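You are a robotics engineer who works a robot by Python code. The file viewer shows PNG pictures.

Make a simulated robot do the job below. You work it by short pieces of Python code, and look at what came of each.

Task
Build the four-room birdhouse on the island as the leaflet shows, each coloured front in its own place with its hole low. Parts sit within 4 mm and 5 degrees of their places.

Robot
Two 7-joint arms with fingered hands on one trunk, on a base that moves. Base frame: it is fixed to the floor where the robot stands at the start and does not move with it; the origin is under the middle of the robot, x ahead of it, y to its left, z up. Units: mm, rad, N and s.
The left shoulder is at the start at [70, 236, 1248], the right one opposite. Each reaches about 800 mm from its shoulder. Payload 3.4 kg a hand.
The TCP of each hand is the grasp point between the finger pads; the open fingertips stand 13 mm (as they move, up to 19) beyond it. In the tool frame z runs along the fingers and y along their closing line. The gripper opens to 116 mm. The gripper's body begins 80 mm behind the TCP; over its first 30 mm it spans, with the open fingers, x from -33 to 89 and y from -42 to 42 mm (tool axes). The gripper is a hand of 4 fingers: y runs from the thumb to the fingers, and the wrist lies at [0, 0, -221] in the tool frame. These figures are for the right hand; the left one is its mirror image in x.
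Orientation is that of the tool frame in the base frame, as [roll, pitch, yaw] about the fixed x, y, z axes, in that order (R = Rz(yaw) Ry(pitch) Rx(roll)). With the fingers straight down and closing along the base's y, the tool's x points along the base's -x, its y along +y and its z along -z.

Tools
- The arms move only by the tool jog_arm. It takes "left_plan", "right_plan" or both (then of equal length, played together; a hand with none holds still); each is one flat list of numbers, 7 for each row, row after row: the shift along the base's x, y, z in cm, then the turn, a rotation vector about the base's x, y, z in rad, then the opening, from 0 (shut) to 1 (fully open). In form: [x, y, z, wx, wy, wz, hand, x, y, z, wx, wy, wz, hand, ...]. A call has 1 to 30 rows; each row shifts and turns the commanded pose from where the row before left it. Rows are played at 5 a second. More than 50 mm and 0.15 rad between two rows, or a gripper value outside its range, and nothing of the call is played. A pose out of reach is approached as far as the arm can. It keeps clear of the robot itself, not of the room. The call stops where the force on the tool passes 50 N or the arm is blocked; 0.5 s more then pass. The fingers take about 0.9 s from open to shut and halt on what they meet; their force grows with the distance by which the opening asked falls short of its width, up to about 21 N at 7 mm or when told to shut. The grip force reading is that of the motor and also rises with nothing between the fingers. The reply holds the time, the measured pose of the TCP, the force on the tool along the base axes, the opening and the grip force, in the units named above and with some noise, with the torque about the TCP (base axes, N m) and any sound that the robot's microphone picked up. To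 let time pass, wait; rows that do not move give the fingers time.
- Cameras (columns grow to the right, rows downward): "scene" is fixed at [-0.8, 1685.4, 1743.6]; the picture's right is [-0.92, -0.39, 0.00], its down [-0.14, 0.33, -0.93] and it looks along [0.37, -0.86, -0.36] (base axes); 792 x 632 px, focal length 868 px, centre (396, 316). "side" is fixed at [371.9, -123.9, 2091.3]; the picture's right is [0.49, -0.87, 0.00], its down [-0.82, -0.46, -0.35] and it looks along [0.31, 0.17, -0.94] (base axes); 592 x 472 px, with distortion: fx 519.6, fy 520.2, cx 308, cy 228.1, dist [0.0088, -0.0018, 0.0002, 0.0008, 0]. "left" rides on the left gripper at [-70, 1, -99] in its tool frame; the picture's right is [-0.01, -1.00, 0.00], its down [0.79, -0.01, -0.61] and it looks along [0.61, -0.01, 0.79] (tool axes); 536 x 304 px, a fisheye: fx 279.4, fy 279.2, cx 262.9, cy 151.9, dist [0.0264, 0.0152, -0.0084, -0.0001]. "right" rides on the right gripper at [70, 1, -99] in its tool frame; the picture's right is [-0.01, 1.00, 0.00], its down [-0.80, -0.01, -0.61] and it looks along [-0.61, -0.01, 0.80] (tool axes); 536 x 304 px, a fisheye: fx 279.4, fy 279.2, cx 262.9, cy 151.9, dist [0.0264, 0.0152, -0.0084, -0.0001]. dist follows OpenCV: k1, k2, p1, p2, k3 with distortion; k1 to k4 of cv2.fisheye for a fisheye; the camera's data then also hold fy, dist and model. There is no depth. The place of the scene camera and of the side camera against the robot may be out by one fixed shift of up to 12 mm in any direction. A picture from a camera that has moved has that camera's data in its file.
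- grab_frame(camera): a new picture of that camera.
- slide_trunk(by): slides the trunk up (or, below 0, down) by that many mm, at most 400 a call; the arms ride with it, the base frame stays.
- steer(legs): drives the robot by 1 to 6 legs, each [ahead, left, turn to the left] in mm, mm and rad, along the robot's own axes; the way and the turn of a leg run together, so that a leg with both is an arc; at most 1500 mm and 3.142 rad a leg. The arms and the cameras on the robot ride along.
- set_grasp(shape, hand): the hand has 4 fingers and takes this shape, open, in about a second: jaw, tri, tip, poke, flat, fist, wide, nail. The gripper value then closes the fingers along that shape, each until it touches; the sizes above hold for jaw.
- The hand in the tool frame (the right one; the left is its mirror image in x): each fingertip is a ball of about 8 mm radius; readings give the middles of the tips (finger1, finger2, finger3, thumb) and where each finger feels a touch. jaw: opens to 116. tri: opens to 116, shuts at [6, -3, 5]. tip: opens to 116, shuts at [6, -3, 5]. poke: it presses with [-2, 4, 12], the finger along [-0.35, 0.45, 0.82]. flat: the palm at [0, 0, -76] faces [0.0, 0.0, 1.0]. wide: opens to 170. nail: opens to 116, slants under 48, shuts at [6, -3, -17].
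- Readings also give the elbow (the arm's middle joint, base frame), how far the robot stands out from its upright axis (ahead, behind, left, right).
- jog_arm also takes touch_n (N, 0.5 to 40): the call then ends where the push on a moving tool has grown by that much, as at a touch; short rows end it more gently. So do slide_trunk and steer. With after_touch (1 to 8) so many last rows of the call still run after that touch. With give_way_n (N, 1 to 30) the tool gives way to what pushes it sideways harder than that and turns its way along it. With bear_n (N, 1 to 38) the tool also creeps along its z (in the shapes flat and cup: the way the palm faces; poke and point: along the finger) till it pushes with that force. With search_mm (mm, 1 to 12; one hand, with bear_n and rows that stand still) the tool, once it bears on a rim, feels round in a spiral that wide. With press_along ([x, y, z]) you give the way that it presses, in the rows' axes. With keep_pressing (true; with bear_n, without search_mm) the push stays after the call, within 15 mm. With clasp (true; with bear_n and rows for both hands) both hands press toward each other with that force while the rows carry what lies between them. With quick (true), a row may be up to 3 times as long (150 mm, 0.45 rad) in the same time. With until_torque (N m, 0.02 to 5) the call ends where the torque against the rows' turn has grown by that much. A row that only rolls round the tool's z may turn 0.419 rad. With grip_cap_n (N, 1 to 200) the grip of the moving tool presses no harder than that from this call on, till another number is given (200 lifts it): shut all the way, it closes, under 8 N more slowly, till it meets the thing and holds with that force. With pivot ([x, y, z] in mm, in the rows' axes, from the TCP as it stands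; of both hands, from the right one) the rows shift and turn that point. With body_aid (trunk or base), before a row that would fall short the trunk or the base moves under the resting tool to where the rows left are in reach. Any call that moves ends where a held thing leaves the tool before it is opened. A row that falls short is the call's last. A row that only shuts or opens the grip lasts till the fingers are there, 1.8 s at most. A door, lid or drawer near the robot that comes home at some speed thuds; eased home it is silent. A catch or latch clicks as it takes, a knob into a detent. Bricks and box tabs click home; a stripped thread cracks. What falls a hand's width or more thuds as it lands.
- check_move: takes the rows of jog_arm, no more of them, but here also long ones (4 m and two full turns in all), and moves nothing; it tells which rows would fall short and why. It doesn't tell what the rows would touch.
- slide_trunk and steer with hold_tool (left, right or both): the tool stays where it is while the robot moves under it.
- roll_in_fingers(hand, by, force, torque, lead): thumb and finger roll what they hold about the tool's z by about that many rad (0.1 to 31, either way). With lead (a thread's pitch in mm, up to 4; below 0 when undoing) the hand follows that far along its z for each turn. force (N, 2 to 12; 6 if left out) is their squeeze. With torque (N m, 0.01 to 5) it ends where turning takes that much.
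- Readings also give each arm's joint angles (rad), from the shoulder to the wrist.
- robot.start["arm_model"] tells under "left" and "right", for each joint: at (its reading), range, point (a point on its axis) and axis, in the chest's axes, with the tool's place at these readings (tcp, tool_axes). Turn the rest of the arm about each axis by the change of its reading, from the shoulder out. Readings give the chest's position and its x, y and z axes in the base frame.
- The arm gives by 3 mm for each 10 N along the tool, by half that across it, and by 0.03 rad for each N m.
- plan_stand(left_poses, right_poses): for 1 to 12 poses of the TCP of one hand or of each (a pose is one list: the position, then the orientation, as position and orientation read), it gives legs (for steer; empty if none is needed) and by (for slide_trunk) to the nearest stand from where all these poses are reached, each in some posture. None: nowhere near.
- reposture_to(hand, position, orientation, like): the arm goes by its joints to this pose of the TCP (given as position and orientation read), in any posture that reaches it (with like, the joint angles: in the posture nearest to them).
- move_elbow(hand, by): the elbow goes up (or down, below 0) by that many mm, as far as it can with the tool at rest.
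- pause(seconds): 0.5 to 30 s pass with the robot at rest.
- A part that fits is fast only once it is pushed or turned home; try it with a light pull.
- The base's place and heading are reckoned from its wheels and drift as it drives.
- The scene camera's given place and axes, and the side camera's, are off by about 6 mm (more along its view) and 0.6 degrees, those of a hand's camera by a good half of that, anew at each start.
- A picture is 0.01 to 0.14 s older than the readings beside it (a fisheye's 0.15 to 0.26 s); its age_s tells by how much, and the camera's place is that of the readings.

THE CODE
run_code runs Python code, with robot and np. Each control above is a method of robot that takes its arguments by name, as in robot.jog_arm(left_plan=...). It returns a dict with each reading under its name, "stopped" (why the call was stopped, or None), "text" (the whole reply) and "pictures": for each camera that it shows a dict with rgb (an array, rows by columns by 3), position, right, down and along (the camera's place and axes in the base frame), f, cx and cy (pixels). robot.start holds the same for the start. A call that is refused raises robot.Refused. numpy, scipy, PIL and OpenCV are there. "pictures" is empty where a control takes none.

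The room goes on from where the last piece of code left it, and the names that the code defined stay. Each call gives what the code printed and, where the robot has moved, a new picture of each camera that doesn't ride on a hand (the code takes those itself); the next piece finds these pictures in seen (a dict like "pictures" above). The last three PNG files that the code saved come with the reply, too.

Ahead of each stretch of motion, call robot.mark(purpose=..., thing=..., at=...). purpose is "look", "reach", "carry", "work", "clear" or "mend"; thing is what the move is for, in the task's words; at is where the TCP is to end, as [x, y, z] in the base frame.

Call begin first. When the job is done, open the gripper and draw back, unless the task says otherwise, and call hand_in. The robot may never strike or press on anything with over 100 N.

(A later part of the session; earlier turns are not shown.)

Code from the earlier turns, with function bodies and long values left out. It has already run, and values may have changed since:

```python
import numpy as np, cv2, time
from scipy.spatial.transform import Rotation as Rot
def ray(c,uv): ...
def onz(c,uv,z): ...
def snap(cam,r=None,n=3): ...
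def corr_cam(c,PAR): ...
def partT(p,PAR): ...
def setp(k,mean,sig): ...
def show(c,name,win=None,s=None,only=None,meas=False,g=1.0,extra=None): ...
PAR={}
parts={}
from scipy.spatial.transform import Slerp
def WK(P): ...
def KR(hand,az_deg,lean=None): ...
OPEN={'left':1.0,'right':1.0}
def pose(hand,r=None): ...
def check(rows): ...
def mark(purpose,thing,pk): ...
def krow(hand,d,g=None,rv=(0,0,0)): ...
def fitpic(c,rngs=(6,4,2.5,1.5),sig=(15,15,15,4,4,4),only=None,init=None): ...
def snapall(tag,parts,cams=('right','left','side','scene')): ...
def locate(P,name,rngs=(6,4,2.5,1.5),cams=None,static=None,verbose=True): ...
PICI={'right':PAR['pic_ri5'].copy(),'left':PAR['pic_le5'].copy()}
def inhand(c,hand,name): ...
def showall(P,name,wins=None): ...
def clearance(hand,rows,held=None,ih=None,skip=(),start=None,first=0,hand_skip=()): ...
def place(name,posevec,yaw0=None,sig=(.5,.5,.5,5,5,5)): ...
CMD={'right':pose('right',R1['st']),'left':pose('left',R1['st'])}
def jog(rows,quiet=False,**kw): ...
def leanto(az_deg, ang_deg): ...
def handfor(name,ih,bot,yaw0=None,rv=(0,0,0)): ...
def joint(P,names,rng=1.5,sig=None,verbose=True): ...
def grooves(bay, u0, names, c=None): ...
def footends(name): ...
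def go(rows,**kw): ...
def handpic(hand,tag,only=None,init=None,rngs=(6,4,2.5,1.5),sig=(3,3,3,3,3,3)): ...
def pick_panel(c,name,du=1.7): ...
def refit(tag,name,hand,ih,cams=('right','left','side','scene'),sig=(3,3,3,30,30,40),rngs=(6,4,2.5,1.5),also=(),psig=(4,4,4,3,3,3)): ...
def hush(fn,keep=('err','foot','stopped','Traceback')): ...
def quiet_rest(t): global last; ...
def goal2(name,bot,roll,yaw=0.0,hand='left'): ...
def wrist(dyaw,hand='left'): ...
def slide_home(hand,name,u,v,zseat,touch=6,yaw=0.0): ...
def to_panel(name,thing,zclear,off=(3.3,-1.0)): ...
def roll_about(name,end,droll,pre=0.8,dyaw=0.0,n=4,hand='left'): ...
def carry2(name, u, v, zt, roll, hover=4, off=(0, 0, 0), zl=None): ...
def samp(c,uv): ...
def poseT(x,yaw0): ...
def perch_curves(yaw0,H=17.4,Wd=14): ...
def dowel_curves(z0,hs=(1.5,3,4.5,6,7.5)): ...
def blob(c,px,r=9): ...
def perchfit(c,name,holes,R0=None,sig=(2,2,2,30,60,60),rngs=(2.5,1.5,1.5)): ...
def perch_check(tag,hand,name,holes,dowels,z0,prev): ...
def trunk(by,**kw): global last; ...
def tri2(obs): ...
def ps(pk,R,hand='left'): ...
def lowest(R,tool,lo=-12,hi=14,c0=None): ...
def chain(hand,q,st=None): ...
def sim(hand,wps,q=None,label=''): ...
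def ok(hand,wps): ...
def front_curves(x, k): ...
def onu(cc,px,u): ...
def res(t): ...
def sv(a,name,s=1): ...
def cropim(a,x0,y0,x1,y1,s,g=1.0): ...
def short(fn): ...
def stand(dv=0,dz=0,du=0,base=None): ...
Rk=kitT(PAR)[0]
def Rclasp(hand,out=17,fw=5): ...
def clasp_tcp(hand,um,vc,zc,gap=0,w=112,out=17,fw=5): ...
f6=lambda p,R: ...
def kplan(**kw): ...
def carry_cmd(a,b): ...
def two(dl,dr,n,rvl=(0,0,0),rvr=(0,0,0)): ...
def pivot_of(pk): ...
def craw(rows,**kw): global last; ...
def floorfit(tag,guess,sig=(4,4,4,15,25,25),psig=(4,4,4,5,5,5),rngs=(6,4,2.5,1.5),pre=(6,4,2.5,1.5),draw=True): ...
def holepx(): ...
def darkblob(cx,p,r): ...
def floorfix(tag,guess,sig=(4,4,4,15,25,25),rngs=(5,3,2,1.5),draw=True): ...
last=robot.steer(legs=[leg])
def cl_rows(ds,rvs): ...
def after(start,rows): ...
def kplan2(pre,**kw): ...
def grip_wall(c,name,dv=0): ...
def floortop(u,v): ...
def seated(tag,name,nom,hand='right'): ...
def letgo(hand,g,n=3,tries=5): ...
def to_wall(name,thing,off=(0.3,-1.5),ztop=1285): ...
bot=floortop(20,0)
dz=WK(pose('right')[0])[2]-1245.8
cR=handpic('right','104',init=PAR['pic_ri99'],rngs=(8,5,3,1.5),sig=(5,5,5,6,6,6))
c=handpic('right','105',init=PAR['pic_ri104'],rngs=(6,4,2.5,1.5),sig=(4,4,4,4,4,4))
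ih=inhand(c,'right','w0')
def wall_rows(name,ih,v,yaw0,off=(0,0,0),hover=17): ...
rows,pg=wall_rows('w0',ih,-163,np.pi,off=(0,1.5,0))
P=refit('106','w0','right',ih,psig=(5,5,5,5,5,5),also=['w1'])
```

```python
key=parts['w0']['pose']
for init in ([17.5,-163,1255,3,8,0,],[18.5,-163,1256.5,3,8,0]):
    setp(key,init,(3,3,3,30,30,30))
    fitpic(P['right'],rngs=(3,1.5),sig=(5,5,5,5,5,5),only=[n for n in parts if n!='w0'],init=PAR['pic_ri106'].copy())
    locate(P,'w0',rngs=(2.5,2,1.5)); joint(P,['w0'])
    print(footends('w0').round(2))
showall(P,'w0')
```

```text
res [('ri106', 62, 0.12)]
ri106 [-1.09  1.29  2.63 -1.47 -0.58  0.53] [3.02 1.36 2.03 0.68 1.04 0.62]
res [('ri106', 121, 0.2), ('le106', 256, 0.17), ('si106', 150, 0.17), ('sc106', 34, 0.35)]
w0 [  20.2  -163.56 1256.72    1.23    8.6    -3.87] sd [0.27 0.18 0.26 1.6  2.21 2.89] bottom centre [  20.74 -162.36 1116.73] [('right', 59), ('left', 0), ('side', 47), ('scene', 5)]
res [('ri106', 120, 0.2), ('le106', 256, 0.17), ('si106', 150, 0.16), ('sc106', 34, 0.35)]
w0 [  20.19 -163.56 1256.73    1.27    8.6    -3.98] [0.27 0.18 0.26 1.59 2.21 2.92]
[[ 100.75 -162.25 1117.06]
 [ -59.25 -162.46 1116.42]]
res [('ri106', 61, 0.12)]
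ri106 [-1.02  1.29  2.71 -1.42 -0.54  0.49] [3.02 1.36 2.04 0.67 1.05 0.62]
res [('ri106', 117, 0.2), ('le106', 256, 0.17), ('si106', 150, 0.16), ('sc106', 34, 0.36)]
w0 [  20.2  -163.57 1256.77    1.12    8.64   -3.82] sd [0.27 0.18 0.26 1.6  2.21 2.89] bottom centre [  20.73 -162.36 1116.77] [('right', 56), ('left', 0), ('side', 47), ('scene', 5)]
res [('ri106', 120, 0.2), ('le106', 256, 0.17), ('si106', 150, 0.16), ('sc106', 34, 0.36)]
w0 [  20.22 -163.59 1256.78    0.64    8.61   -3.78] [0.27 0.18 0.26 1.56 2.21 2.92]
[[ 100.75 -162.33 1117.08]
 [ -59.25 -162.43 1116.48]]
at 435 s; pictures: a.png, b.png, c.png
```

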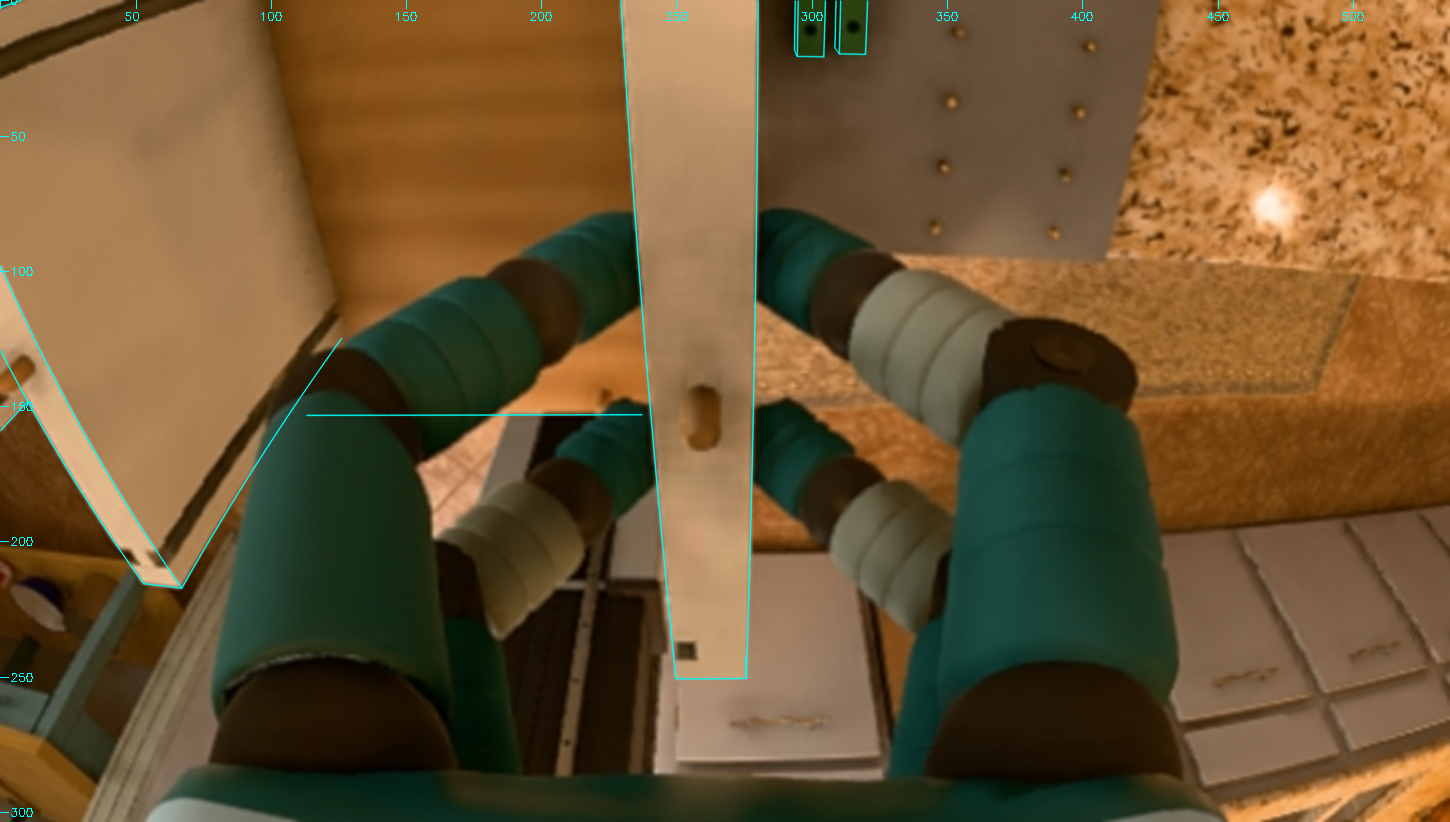

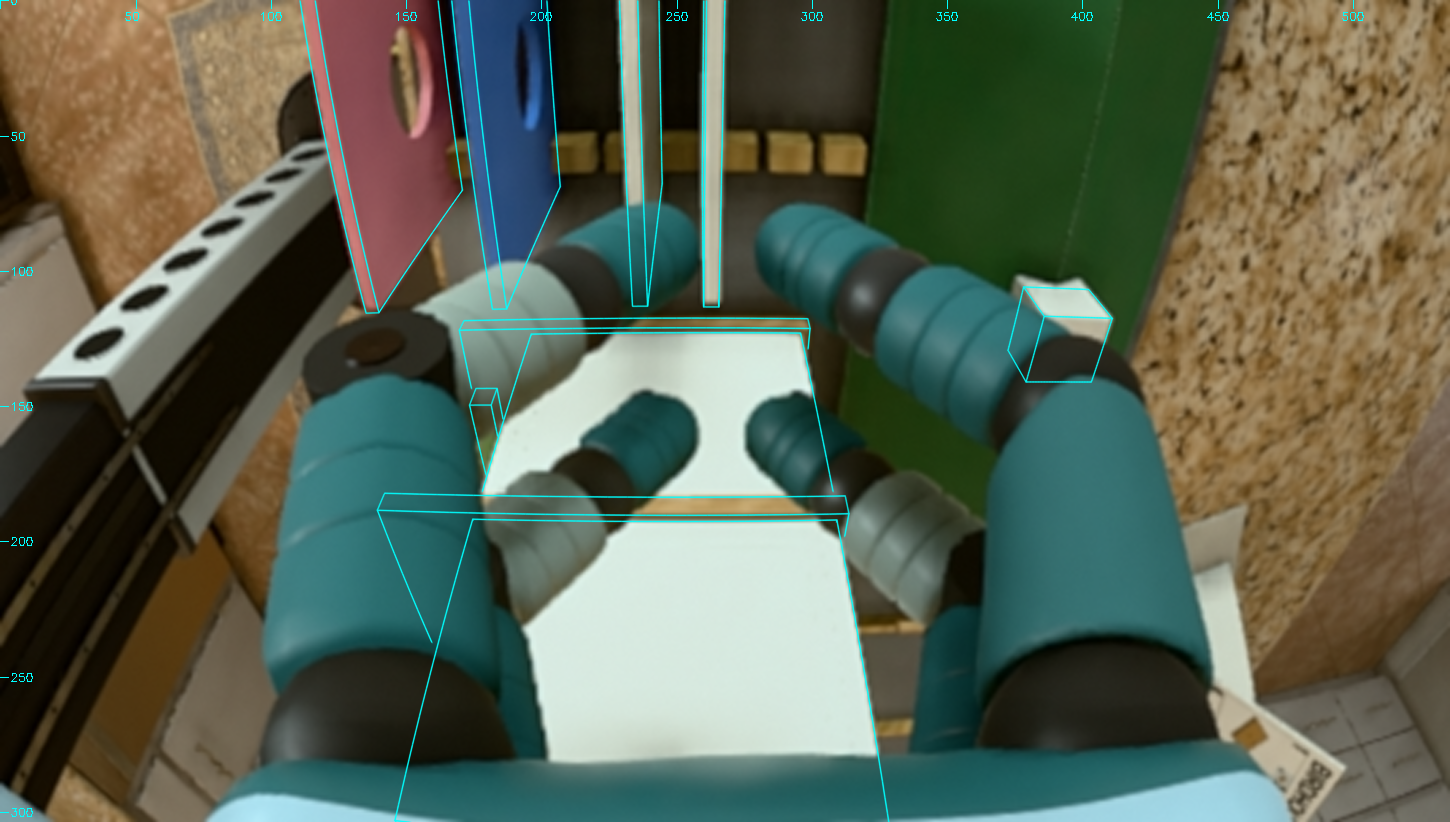

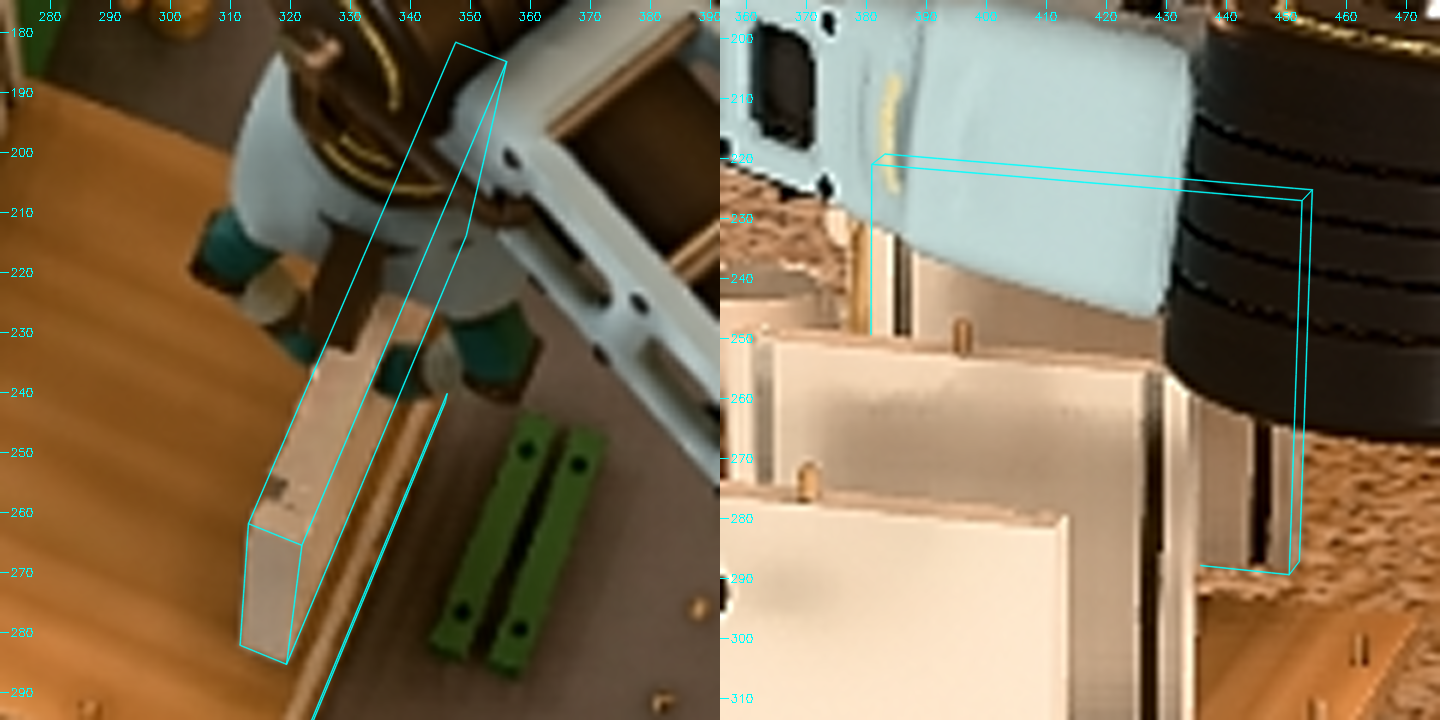

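```python
place('w1',PAR[parts['w1']['pose']].copy()); PICI['right']=PAR['pic_ri106'].copy()
bot=floortop(20,-163); print(bot)
z0=WK(pose('right')[0])[2]
rows=np.array([krow('right',[-0.6,-0.35,-1.5])]*2+[krow('right',[0,0,-2])]*9)
r=jog({'right':rows},touch_n=4)
quiet_rest(0.5)
dz=WK(pose('right')[0])[2]-z0
P,a=seated('107','w0',np.r_[bot[:2],1256.8+dz,0,4,0])
```

```text
[  19.465 -163.068 1100.129]
t 438.1 stopped stopped in row 11 (right hand): the force on the tool changed by as much as was asked; the commanded pose now lies on the row's line, as far along as the tool got
right kit [  19.17 -165.49 1233.  ] az -0.31 z-axis [-0.0059, 0.0176, -0.9998] F [ 0.9 -0.2 -0.2] T [ 0.05 -0.02 -0.03] w 13.3 gf 21.3 q [1.716, 0.887, -1.559, 1.97, -1.429, 1.635, -0.471]
  | right_fingertips: [[19.6, 12.4, 3.7], [-19.2, 13.0, 4.2], [-18.8, -12.5, 4.0], [19.6, -13.1, 3.6]]
  | right_touch: [[19.3, 8.0, 3.4], [-19.4, 7.6, 4.3], [-19.2, -7.7, 3.1], [18.8, -8.6, 2.4]]
  | right joints allow a turn about the tool's z of: [3.491, -2.443]
  | stopped in row 11 (right hand): the force on the tool changed by as much as was asked; the commanded pose now lies on the row's line, as far along as the tool got
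res [('le107', 262, 0.17)]
le107 [-0.29  0.63 -4.09 -2.94 -2.39  0.86] [1.51 0.85 0.81 0.28 0.56 0.31]
res [('ri107', 61, 0.11)]
ri107 [-0.43  0.53 -0.08 -0.25 -0.81 -0.08] [3.27 3.61 2.52 1.15 1.08 0.56]
res [('ri107', 82, 0.26), ('le107', 262, 0.17), ('si107', 29, 0.39), ('sc107', 1, 0.26)]
w0 [  19.25 -164.05 1239.25   19.95   14.92   -5.74] sd [0.22 0.3  0.66 4.37 4.1  7.48] bottom centre [  20.05 -161.96 1099.27] [('right', 21), ('left', 0), ('side', 29), ('scene', 1)]
at 439 s; pictures: scene, side
```

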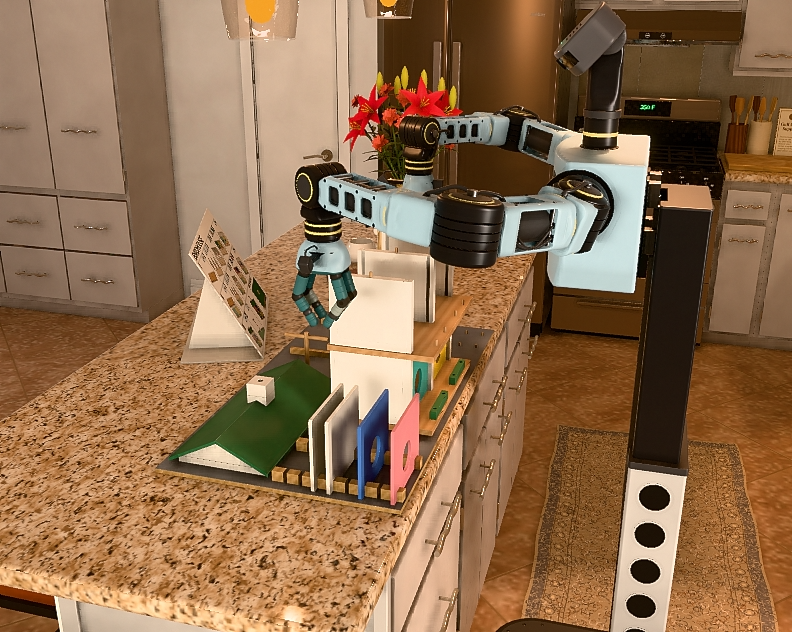

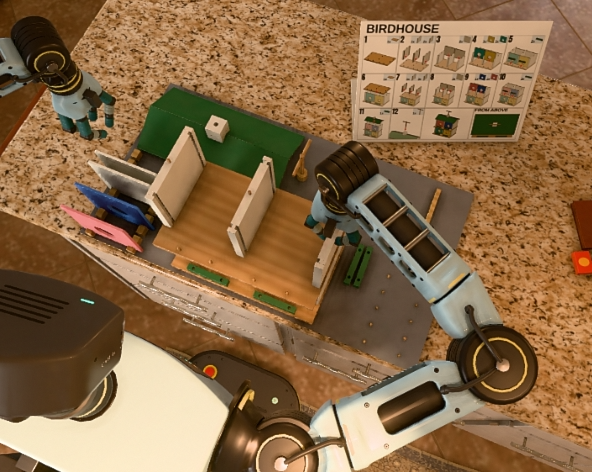

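```python
for fn in (to_panel,pick_panel,carry2,slide_home,goal2,grooves,hush,roll_about,wrist): short(fn)
up=last['trunk travel left (down, up)'][1]; print(up)
for u,v in ((88,81.5),(88,-81.5),(-48,81.5),(-48,-81.5)):
    print(u,v,ok('left',[([44,335,1395-26],KR('left',90)),([u,v,1395-26],KR('left',90))]))
    sim('left',[([44,335,1395-26],KR('left',90)),([u,v,1395-26],KR('left',90))])
```

```text
to_panel (name, thing, zclear, off=(3.3, -1.0)) WK + NULL CMD 'left' [] 0 [] () =>p0 PAR parts name [] 'pose' [] [] store_fast_load_fast:a, a 0 [] off 0 [] + a 1 [] off 1 [] + 1081 build_list: =>tp p0 0 [] p0 1 [] zclear build_list: KR + NULL 'left' 90 () build_tuple: p0 0 [] tp 0 [] + 2 / max + NULL p0 1 [] 235 () zclear build_list: KR + NULL 'left' 90 () build_tuple: tp 0 [] tp 1 [] 1120 build_list: KR + NULL 'left' 90 () build_tuple: tp KR + NULL 'left' 90 () build_tuple: build_list: =>wps cplan + NULL build_list: (18, 40, 18) list_extend: KW + NULL wps 0 [] 0 [] () None build_tuple: KW + NULL wps 1 [] 0 [] () wps 1 [] 1 [] 0.07327586206896551 build_tuple: KW + NULL wps 2 [] 0 [] () None build_tuple: KW + NULL tp () None build_tuple: build_list: ('blend', 'left') call_kw: =>rows print + NULL len + NULL rows 'left' [] () clearance + NULL 'left' rows 'left' [] 2 ('first',) call_kw: track + NULL 'left' last 'left_joint angles' [] load_fast_load_fast:wps, tp 0 [] tp 1 [] 1245 build_list: Rv build_tuple: build_list: (-48, -81, 1245) list_extend: Rv build_tuple: build_list: + () () ; mark + NULL 'reach' load_fast_load_fast:thing, tp 0 [] tp 1 [] 1063 build_list: () ; rows ret

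pick_panel (c, name, du=1.7) PAR parts name [] 'pose' [] [] =>a aim + NULL c 'left' a 0 [] du + a 1 [] a 2 [] 1.2 - build_list: KR + NULL 'left' 90 () () unpack_sequence: store_fast_store_fast:pg, Rg mkplan + NULL 5 3 pg build_list: (0, 0, 12) list_extend: + Rg build_tuple: load_fast_load_fast:pg, Rg build_tuple: build_list: ('v', 'blend', 'left') call_kw: =>rows jog + NULL rows 3.5 ('touch_n',) call_kw: =>r jog + NULL 'left' still + NULL 'left' 1 0.0 () build_map: () =>r r ret

carry2 (name, u, v, zt, roll, hover=4, off=(0, 0, 0), zl=None) WK + NULL CMD 'left' [] 0 [] () =>p0 handfor + NULL name ih load_fast_load_fast:u, off 0 [] + load_fast_load_fast:v, off 1 [] + load_fast_load_fast:zt, hover + abs + NULL roll () 77.5 * + off 2 [] + build_list: roll 0 0 build_tuple: ('rv',) call_kw: unpack_sequence: store_fast_store_fast:pg, Rg WK + NULL pg () store_fast_load_fast:pk, zl copy: to_bool: pop_jump_if_true:to L1 ; zt 137 + 24 + =>zl cplan + NULL 40 45 12 build_list: KW + NULL p0 0 [] p0 1 [] zl build_list: () None build_tuple: KW + NULL pk 0 [] pk 1 [] zl build_list: () Rg build_tuple: pg None build_tuple: build_list: ('v', 'blend', 'left') call_kw: =>rows print + NULL pk .round + NULL|self 1 () len + NULL rows 'left' [] () clearance + NULL 'left' rows 'left' [] name ih 1 ('first',) call_kw: () ; print + NULL check + NULL rows () .split + NULL|self '\n' () 0 [] () ; rows ret

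slide_home (hand, name, u, v, zseat, touch=6, yaw=0.0) footends + NULL name () .mean + NULL|self 0 () =>foot WK + NULL pose + NULL hand () 0 [] () 2 [] =>z0 goal + NULL load_fast_load_fast:hand, name load_fast_load_fast:u, v foot 2 [] 12 - build_list: yaw ('yaw',) call_kw: unpack_sequence: store_fast_store_fast:pg, Rg pose + NULL hand () unpack_sequence: store_fast_store_fast:p, R np .array + NULL|self np .r_ load_fast_load_fast:pg, p - 30 / Rot .from_matrix + NULL|self load_fast_load_fast:Rg, R .T @ () .as_rotvec + NULL|self () 3 / OPEN hand [] build_tuple: [] build_list: 3 * () =>r1 foot 2 [] 12 - zseat - =>dz int + NULL np .ceil + NULL|self dz 4 - 12 / () () =>n np .vstack + NULL|self r1 krow + NULL hand 0 0 dz 4 - unary_negative: n / build_list: () build_list: n * krow + NULL hand build_list: (0, 0, -2) list_extend: () build_list: 4 * build_list: () =>rows jog + NULL hand rows build_map: touch ('touch_n',) call_kw: =>r WK + NULL pose + NULL hand () 0 [] () 2 [] WK + NULL pg () 2 [] dz - - =>h print + NULL 'foot above seat' round + NULL h 2 () () ; h ret

goal2 (name, bot, roll, yaw=0.0, hand='left') parts name [] =>p partT + NULL p PAR () unpack_sequence: store_fast_store_fast:R, t PAR p 'dim' [] [] store_fast_load_fast:d, R 0 0 d 2 [] unary_negative: build_list: @ t + =>b kitT + NULL PAR () 0 [] Rot .from_rotvec + NULL|self roll 0 0 build_list: () .as_matrix + NULL|self () @ Rot .from_euler + NULL|self 'z' p .get + NULL|self 'yaw0' 0 () yaw + () .as_matrix + NULL|self () @ store_fast_load_fast:Rt, Rt R .T @ =>dR pose + NULL hand () unpack_sequence: store_fast_store_fast:ph, Rh KW + NULL bot () load_fast_load_fast:dR, ph b - @ + load_fast_load_fast:dR, Rh @ build_tuple: ret

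grooves (bay, u0, names, c=None) build_list: =>out names get_iter: for_iter:to L6 =>n partT + NULL parts n [] PAR () unpack_sequence: store_fast_store_fast:R, t (-1, 1) get_iter: load_fast_and_clear:sx load_fast_and_clear:sy swap: build_list: swap: get_iter: for_iter:to L5 =>sx (-1, 1) get_iter: get_iter: for_iter:to L4 =>sy WK + NULL R np .array + NULL|self sx 68 * sy 5.5 * 0 build_list: () @ t + () list_append: jump_backward:to L3 end_for: ; jump_backward:to L2 end_for: ; =>cand =>sx =>sy out .append + NULL|self min + NULL cand bay u0 build_tuple: <code> make_function: set_function_attribute:closure ('key',) call_kw: () ; jump_backward:to L1 end_for: ; np .array + NULL|self out () ret swap: ; swap: =>sy =>sx reraise:

hush (fn, keep=('err', 'foot', 'stopped', 'Traceback')) io .StringIO () =>buf nop: contextlib .redirect_stdout buf () before_with: ; fn () =>out None None None () ; print + NULL '\n' .join + NULL|self keep build_tuple: <code> make_function: set_function_attribute:closure buf .getvalue + NULL|self () .split + NULL|self '\n' () get_iter: () () () ; load_fast_check:out ret push_exc_info: with_except_start: to_bool: pop_jump_if_true:to L2 reraise: ; pop_except: ; ; jump_backward_no_interrupt:to L1 copy: pop_except: reraise: push_exc_info: print + NULL '\n' .join + NULL|self keep build_tuple: <code> make_function: set_function_attribute:closure buf .getvalue + NULL|self () .split + NULL|self '\n' () get_iter: () () () ; reraise: copy: pop_except: reraise:

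roll_about (name, end, droll, pre=0.8, dyaw=0.0, n=4, hand='left') KW + NULL footends + NULL name () end [] () =>f pose + NULL hand () 0 [] =>p kitT + NULL PAR () 0 [] =>Rk krow + NULL hand 0 0 pre unary_negative: build_list: () build_list: store_fast_load_fast:rows, p .copy + NULL|self () =>q range + NULL n () get_iter: for_iter:to L2 =>i Rk np .array + NULL|self droll 0 dyaw build_list: () @ n / store_fast_load_fast:rv, f Rot .from_rotvec + NULL|self rv () .apply + NULL|self load_fast_load_fast:q, f - () + store_fast_load_fast:q2, rows .append + NULL|self np .r_ load_fast_load_fast:q2, q - 10 / rv OPEN hand [] build_tuple: [] () ; q2 =>q jump_backward:to L1 end_for: ; np .array + NULL|self rows () ret

wrist (dyaw, hand='left') CMD hand [] 1 [] None None build_slice: 2 build_tuple: [] =>z jog + NULL hand np .array + NULL|self np .r_ 0 0 0 z unary_negative: dyaw * OPEN hand [] build_tuple: [] build_list: () build_map: True ('quiet',) call_kw: ; quiet_rest + NULL 0.5 () ; return_const:None

33.0
88 81.5 every row is in reach
 [44, 335, 1369] q [2.12, 1.07, -1.69, 1.63, -1.28, 1.92, 0.59] err 0.0 elbow [-207.0, 468.0, 1479.0] wrist [44.0, 335.0, 1590.0]
 [88.0, 82.0, 1369.0] q [2.05, 0.35, -1.66, 1.3, -1.16, 1.77, 0.96] err 0.0 elbow [-102.0, 309.0, 1520.0] wrist [88.0, 82.0, 1590.0]
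88 -81.5 every row is in reach
 [44, 335, 1369] q [2.12, 1.07, -1.69, 1.63, -1.28, 1.92, 0.59] err 0.0 elbow [-207.0, 468.0, 1479.0] wrist [44.0, 335.0, 1590.0]
 [88.0, -82.0, 1369.0] q [2.02, -0.3, -1.65, 0.59, -1.15, 1.81, 0.92] err 0.0 elbow [-111.0, 135.0, 1508.0] wrist [88.0, -81.0, 1590.0]
-48 81.5 every row is in reach
 [44, 335, 1369] q [2.12, 1.07, -1.69, 1.63, -1.28, 1.92, 0.59] err 0.0 elbow [-207.0, 468.0, 1479.0] wrist [44.0, 335.0, 1590.0]
 [-48.0, 82.0, 1369.0] q [2.17, 0.58, -1.59, 1.9, -1.0, 1.69, 1.34] err 0.0 elbow [-138.0, 368.0, 1538.0] wrist [-48.0, 82.0, 1590.0]
-48 -81.5 every row is in reach
 [44, 335, 1369] q [2.12, 1.07, -1.69, 1.63, -1.28, 1.92, 0.59] err 0.0 elbow [-207.0, 468.0, 1479.0] wrist [44.0, 335.0, 1590.0]
 [-48.0, -82.0, 1369.0] q [2.15, 0.0, -1.58, 1.42, -0.99, 1.65, 1.44] err 0.0 elbow [-112.0, 214.0, 1551.0] wrist [-48.0, -81.0, 1590.0]
at 439 s; pictures: scene, side
```

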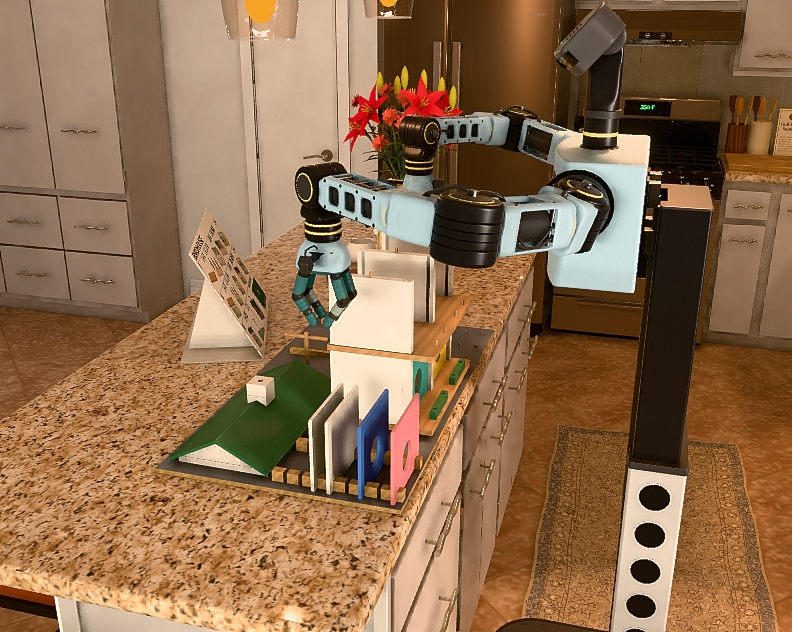

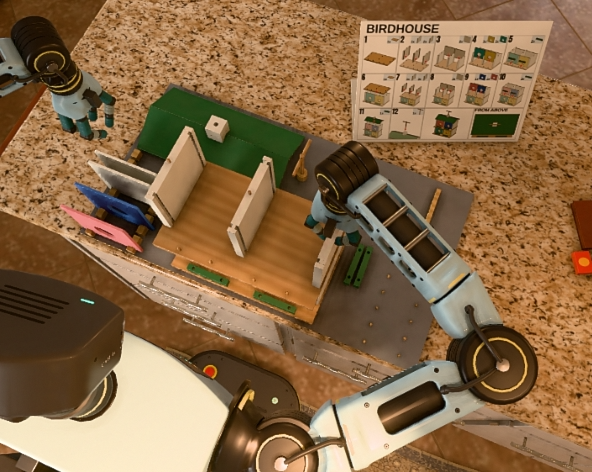

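```python
sc=corr_cam(snap('scene',n=2),PAR)
pts=np.array([[0,450],[300,221],[538,236],[400,620],[460,400],[0,560],[200,298]],float)
print(np.array([WK(p) for p in onz(sc,pts,925)]).round(0))
o=WK(sc['position'])
for px,wpx in (([260,38],75),([388,18],50)):
    d=ray(sc,np.array([px],float))[0]@Rk
    for u in (200,300,370,450):
        t=(u-o[0])/d[0]; print(px,(o+t*d).round(0),'dia',round(wpx/868*t*np.linalg.norm(d)))
cropim(sc['rgb'],180,0,480,120,4).save('a.png')
```

```text
[[  654.   446.   925.]
 [  767. -1276.   925.]
 [  -98. -1336.   925.]
 [ -189.   673.   925.]
 [ -119.   -10.   925.]
 [  425.   722.   925.]
 [  708.  -416.   925.]]
[260, 38] [ 200.  199. 1653.] dia 134
[260, 38] [ 300.  -15. 1640.] dia 154
[260, 38] [ 370. -164. 1631.] dia 168
[260, 38] [ 450. -335. 1621.] dia 185
[388, 18] [ 200. -531. 1662.] dia 128
[388, 18] [ 300. -856. 1650.] dia 148
[388, 18] [  370. -1083.  1642.] dia 162
[388, 18] [  450. -1343.  1633.] dia 177
at 439 s; pictures: a.png
```

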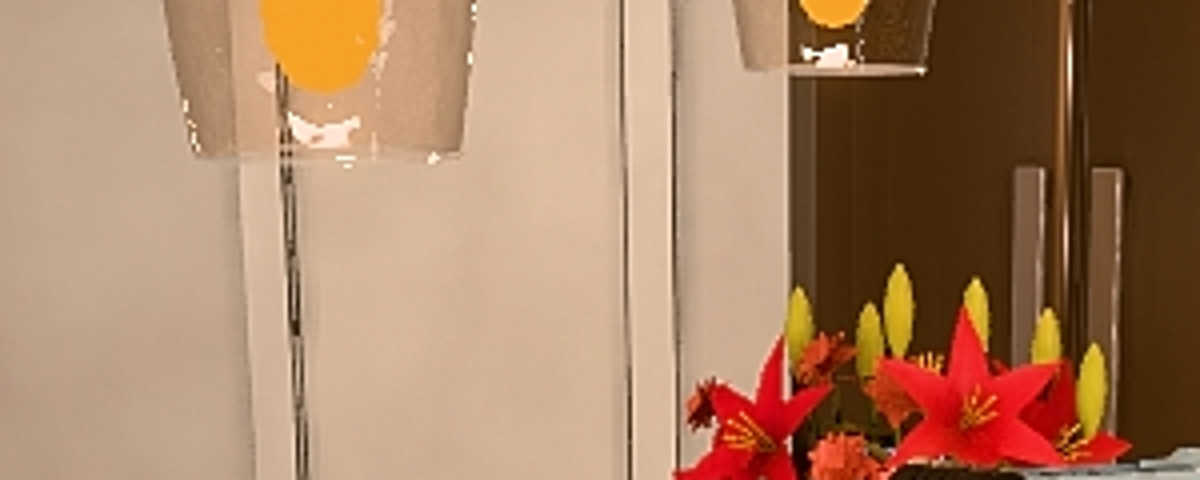

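```python
place('w0',[19.6,-163,1239.5,0,0,0],sig=(1,1.5,0.7,6,12,4))
mark('clear','upper right wall',WK(CMD['right'][0])+[0,0,50])
letgo('right',30)
trunk(27)
pR=WK(CMD['right'][0]); RR0=CMD['right'][1]; pL=WK(CMD['left'][0])
Robs=KR('right',-105,leanto(75,22))
wr=[(pR+[0,0,28],RR0),([0,-250,1305],KR('right',-50,leanto(75,8)),70/116),([-30,-290,1320],Robs,108/116)]
A_=PAR[parts['p2']['pose']]
tp=np.array([A_[0]+2.6,A_[1]-1,1081])
wl=[([tp[0],tp[1],1120],KR('left',90)),(tp,KR('left',90))]
print(ok('right',[w[:2] for w in wr])); sim('right',[w[:2] for w in wr])
rows=kplan(left=wl,right=wr,blend=15)
print(len(rows['left']),clearance('left',rows['left'],start=CMD['left']),clearance('right',rows['right'],first=1,start=CMD['right']))
mark('reach','upper left back',[tp[0],tp[1],1063])
r=go(rows); OPEN['right']=108/116; quiet_rest(0.5)
c=handpic('left','108',init=PAR['pic_le107'],rngs=(8,5,3,1.5),sig=(5,5,5,5,5,5)); show(c,'a.png',s=2.5)
cR=handpic('right','108',init=np.zeros(6),rngs=(8,5,3,1.5),sig=(5,5,5,5,5,5)); show(cR,'b.png',s=2.5)
```

```text
released None 30.1 [[18.5, 22.4, 5.4], [-19.2, 22.7, 3.7], [-19.3, -23.2, 5.1], [19.5, -22.1, 4.8]]
trunk None [235.8, 94.5, 1429.6] 
every row is in reach
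 [20.0, -167.0, 1288.0] q [1.75, 0.87, -1.52, 1.94, -1.39, 1.7, -0.47] err 0.0 elbow [-143.0, -420.0, 1466.0] wrist [21.0, -167.0, 1509.0]
 [0, -250, 1305] q [1.79, 1.24, -1.5, 2.06, -1.32, 1.65, 0.15] err 0.0 elbow [-227.0, -481.0, 1456.0] wrist [-8.0, -280.0, 1524.0]
 [-30, -290, 1320] q [1.8, 1.57, -1.48, 2.12, -1.14, 1.55, 0.87] err 0.0 elbow [-311.0, -505.0, 1439.0] wrist [-51.0, -370.0, 1525.0]
16 [('hand-p2', 5.3, 15), ('hand-p3', 11.6, 15)] []
t 445.3 stopped None
left kit [  49.09  330.39 1080.5 ] az 89.73 z-axis [0.0096, 0.002, -1.0] F [-0.6  0.8 -0.1] T [ 0.03  0.02 -0.02] w 8.8 gf 0.0 q [1.56, 1.117, -1.946, 1.742, -1.653, 1.185, 0.635]
right kit [ -30.44 -290.07 1320.1 ] az -104.65 z-axis [0.1067, 0.3583, -0.9275] F [-0.4 -0.1  0.2] T [-0.   -0.02  0.02] w 108.8 gf 0.0 q [1.719, 1.578, -1.393, 2.135, -1.152, 1.545, 0.873]
  | left_fingertips: [[-19.0, 11.8, 3.5], [18.3, 11.6, 4.0], [18.9, -12.5, 3.8], [-18.6, -11.9, 4.4]]
  | right_fingertips: [[19.7, 62.3, 5.3], [-18.9, 62.3, 5.2], [-19.5, -61.8, 5.0], [18.9, -62.1, 4.5]]
  | left joints allow a turn about the tool's z of: [3.491, -2.269]
  | right joints allow a turn about the tool's z of: [2.094, -3.84]
res [('le108', 198, 0.21)]
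le108 [ 0.23 -1.69 -4.28 -3.79 -1.75 -0.43] [1.18 0.57 0.73 0.1  0.32 0.16]
true [  45.17  332.04 1079.71] az 89.87 [ 0.006  0.002 -1.   ] offset [-4.02  1.66 -0.79]
res [('ri108', 347, 0.23)]
ri108 [ 0.57  4.52  2.33  0.95  0.27 -0.52] [0.57 0.77 0.76 0.39 0.23 0.25]
true [ -31.88 -289.91 1320.53] az -104.59 [ 0.102  0.359 -0.928] offset [-1.55  0.07  0.43]
at 446 s; pictures: scene, side, a.png, b.png
```

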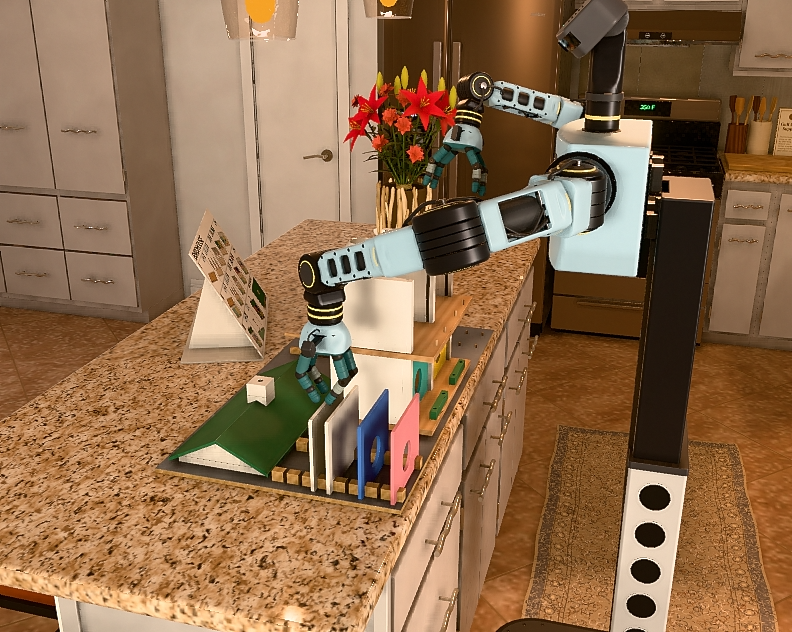

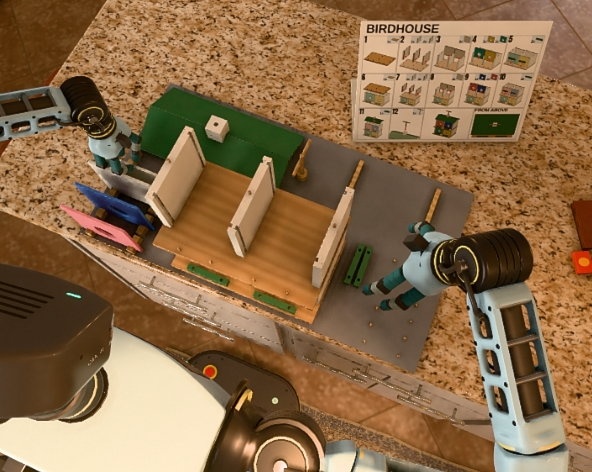

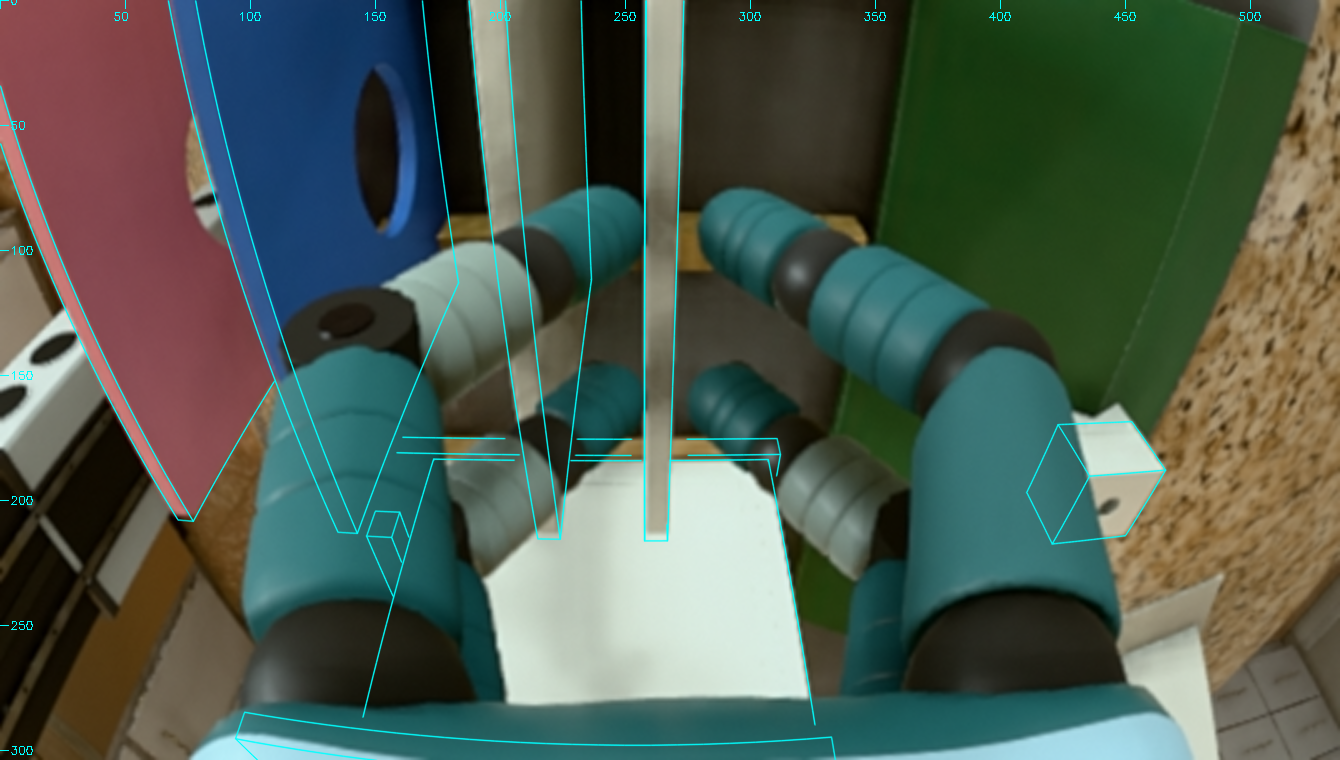

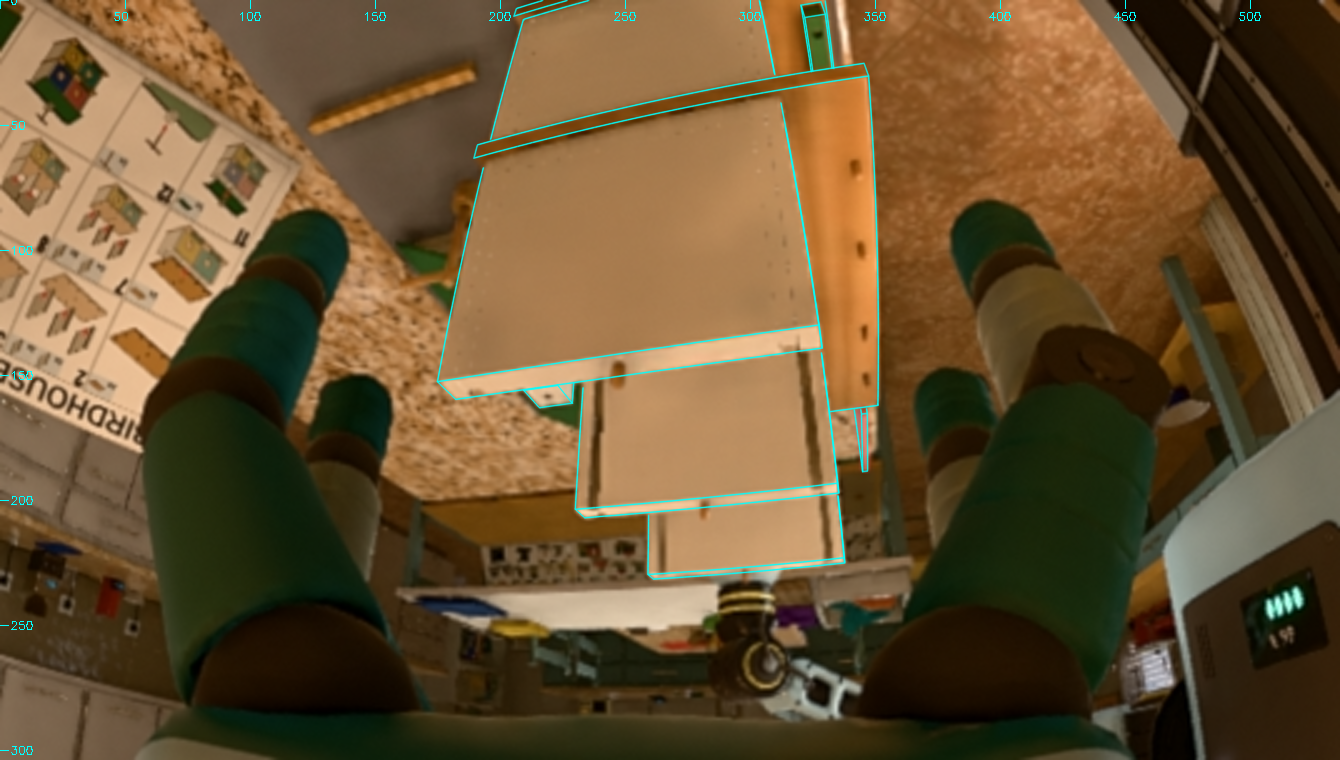

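```python
PICI['left']=PAR['pic_le108'].copy(); PICI['right']=PAR['pic_ri108'].copy()
for n in ('w0','w1','w2'): place(n,PAR[parts[n]['pose']].copy(),sig=(1,1.5,0.7,6,12,4))
place('floor',PAR[parts['floor']['pose']].copy(),sig=(1,1,1,3,3,3))
P=snapall('109',parts)
for cam in ('left','right'): fitpic(P[cam],rngs=(2.5,1.5),sig=(5,5,5,5,5,5),init=PICI[cam])
for cam in ('side','scene'): fitpic(P[cam],rngs=(2,1.5),sig=(1,1,1,1,1,1))
joint(P,['floor','w0','w1','w2'],rng=2,verbose=False); joint(P,['floor','w0','w1','w2'])
for n in ('w0','w1','w2','floor'): place(n,PAR[parts[n]['pose']].copy())
for bay,u0,nn in ((81.5,88,['w2','w1']),(-81.5,88,['w1','w0']),(81.5,-48,['w2','w1']),(-81.5,-48,['w1','w0'])): print(grooves(bay,u0,nn).round(2).tolist())
r=pick_panel(c,'p2',du=-0.2); OPEN['left']=0
```

```text
res [('le109', 194, 0.22)]
le109 [ 0.59 -1.81 -4.81 -3.74 -1.64 -0.35] [1.18 0.57 0.72 0.1  0.32 0.16]
res [('ri109', 362, 0.25)]
ri109 [ 0.58  4.37  2.67  1.05  0.27 -0.6 ] [0.57 0.53 0.7  0.24 0.22 0.22]
res [('si109', 622, 0.18)]
si109 [-0.29 -0.24  0.28  0.33 -0.27 -0.13] [0.48 0.41 0.34 0.42 0.5  0.38]
res [('sc109', 683, 0.3)]
sc109 [ 0.18  0.35 -0.31 -0.64  0.31 -0.46] [0.37 0.29 0.41 0.5  0.64 0.57]
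floor [  -1.12   -0.02 1099.55   -0.22   -3.86   -0.26] [0.17 0.23 0.22 1.09 1.12 2.01]
w0 [  18.89 -162.72 1239.67    3.98   -1.83    1.66] [0.26 0.25 0.42 1.92 2.77 2.05]
w1 [  19.11   -0.1  1239.29    2.83    1.23    1.87] [0.29 0.29 0.34 2.27 3.76 2.73]
w2 [  19.73  162.96 1238.88    1.41    1.12    2.84] [0.22 0.27 0.26 2.51 2.59 2.16]
res [('ri109', 368, 0.19), ('le109', 194, 0.21), ('si109', 635, 0.14), ('sc109', 683, 0.31)]
floor [  -1.12    0.02 1099.49   -0.12   -3.47   -0.38] [0.17 0.23 0.21 1.11 1.07 2.02]
w0 [  18.94 -162.71 1239.63    3.84   -1.8     1.56] [0.26 0.25 0.41 1.91 2.74 2.05]
w1 [  19.22   -0.06 1239.26    2.3     2.79    1.6 ] [0.28 0.28 0.33 2.18 2.44 2.31]
w2 [  19.79  163.   1238.88    0.5     1.73    2.26] [0.22 0.27 0.26 2.48 2.57 2.07]
[[87.79, 157.53, 1238.72], [87.21, 5.6, 1239.16]]
[[87.24, -5.4, 1239.13], [86.92, -156.95, 1239.51]]
[[-48.21, 157.47, 1239.02], [-48.79, 5.28, 1239.38]]
[[-48.76, -5.72, 1239.35], [-49.08, -157.47, 1239.73]]
t 447.2 stopped None
left kit [  48.24  331.7  1064.8 ] az 89.73 z-axis [0.0086, 0.002, -1.0] F [ 0.1 -0.7  0.6] T [ 0.01 -0.   -0.04] w 8.8 gf 0.1 q [1.525, 1.103, -1.955, 1.717, -1.667, 1.147, 0.634]
  | left_fingertips: [[-19.0, 11.8, 3.5], [18.3, 11.6, 4.0], [18.9, -12.5, 3.8], [-18.6, -11.9, 4.4]]
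  | left joints allow a turn about the tool's z of: [3.491, -2.269]
t 448.2 stopped None
left kit [  48.15  331.81 1064.5 ] az 89.62 z-axis [0.0086, 0.0019, -1.0] F [0.1 0.3 0.1] T [-0.02 -0.02 -0.03] w 3.3 gf 21.5 q [1.525, 1.105, -1.955, 1.717, -1.667, 1.147, 0.632]
  | left_fingertips: [[-18.7, 7.5, 3.7], [18.4, 7.6, 4.2], [18.9, -8.6, 3.8], [-18.7, -6.6, 3.4]]
  | left_touch: [[-18.6, 2.5, 3.8], [18.5, 3.2, 3.5], [18.9, -3.4, 4.3], [-17.9, -3.0, 3.6]]
  | left joints allow a turn about the tool's z of: [3.491, -2.269]
at 448 s; pictures: scene, side
```

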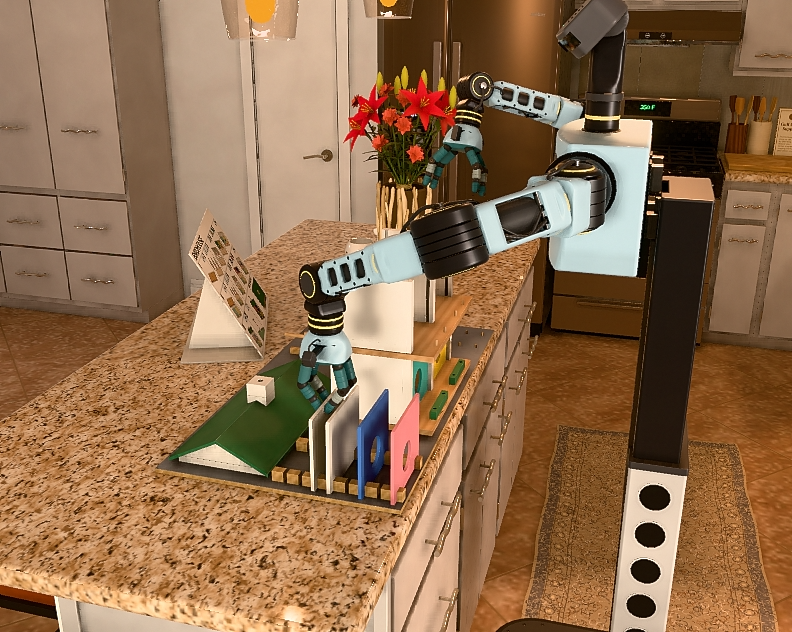

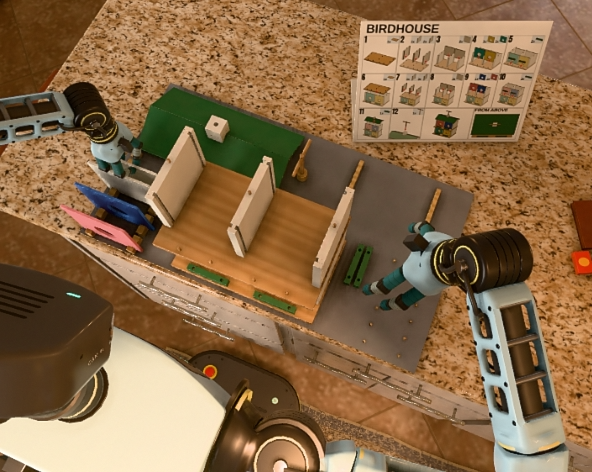

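```python
ih=(np.diag([-1.,1,-1]),np.array([-0.5,1.0,-0.7]))
print(parts['p2'], (CMD['left'][1].T@partT(parts['p2'],PAR)[0]).round(2))
parts['p2']['edges']=range(12)
ZT=1239.0
rows=carry2('p2',87.6,79.5,ZT,roll=-0.05,hover=4,off=(0,-1,0))
mark('carry','upper left back',[88,81.5,1236])
r=go(rows); quiet_rest(0.5)
PICI['left']=PAR['pic_le107'].copy()
P=refit('110','p2','left',ih,psig=(5,5,5,5,5,5),also=['w2','w1'])
print(grooves(81.5,88,['w2','w1']).round(2))
showall(P,'p2')
```

```text
{'pose': 'p2', 'dim': 'd_panel', 'yaw0': 1.5707963267948966, 'edges': range(0, 8)} [[-1. -0.  0.]
 [-0.  1.  0.]
 [-0.  0. -1.]]
[  88.6   84.8 1383. ] 17 [('held-w2', 5.3, 16), ('held-w1', 10.8, 16), ('held-p3', 24.9, 1)]
every row is in reach
t 453.1 stopped None
left kit [  90.     81.95 1383.4 ] az 89.79 z-axis [0.0104, -0.048, -0.9988] F [-0.5  0.5 -0.5] T [ 0.02 -0.03 -0.01] w 3.1 gf 21.5 q [2.011, 0.412, -1.637, 1.365, -1.18, 1.712, 0.972]
  | left_fingertips: [[-18.7, 7.5, 3.7], [18.4, 7.6, 4.2], [18.9, -8.6, 3.8], [-18.7, -6.6, 3.4]]
  | left_touch: [[-19.0, 3.2, 4.2], [19.5, 3.3, 3.7], [18.6, -2.8, 3.4], [-18.0, -3.4, 3.9]]
  | left joints allow a turn about the tool's z of: [4.014, -2.094]
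res [('ri110', 378, 0.17)]
ri110 [ 1.22  3.62  2.6   0.93  0.77 -0.58] [0.57 0.53 0.64 0.24 0.23 0.21]
res [('le110', 77, 0.93)]
le110 [  3.22   4.8   21.02 -11.43  -1.06   1.31] [2.44 3.89 2.58 1.56 0.99 0.82]
guess [  78.33   82.97 1382.29  -16.69  -44.52  -27.44]
res [('ri110', 412, 0.18), ('le110', 99, 0.75), ('si110', 49, 0.79), ('sc110', 35, 0.83)]
p2 [  78.82   78.35 1385.81  -11.35  -24.81  -69.15] sd [0.32 0.39 0.4  1.78 5.08 3.21] bottom centre [  88.29   74.95 1249.17] [('right', 34), ('left', 22), ('side', 49), ('scene', 35)]
res [('ri110', 411, 0.2), ('le110', 109, 0.75), ('si110', 257, 0.15), ('sc110', 208, 0.26)]
w2 [  19.69  163.06 1238.75    0.6     1.32    1.02] [0.16 0.16 0.15 2.26 2.09 1.83]
w1 [  19.46    0.21 1238.84    2.66    3.02   -1.72] [0.18 0.15 0.14 1.92 1.89 2.07]
p2 [  80.41   79.63 1386.26  -12.35  -34.29  -55.84] [0.3  0.37 0.4  1.75 4.92 3.32]
foot [[89.09, 152.39, 1246.95], [87.03, -2.51, 1252.16]]
[[  87.69  157.61 1238.67]
 [  87.44    5.89 1238.98]]
at 454 s; pictures: scene, side, a.png, b.png, c.png
```

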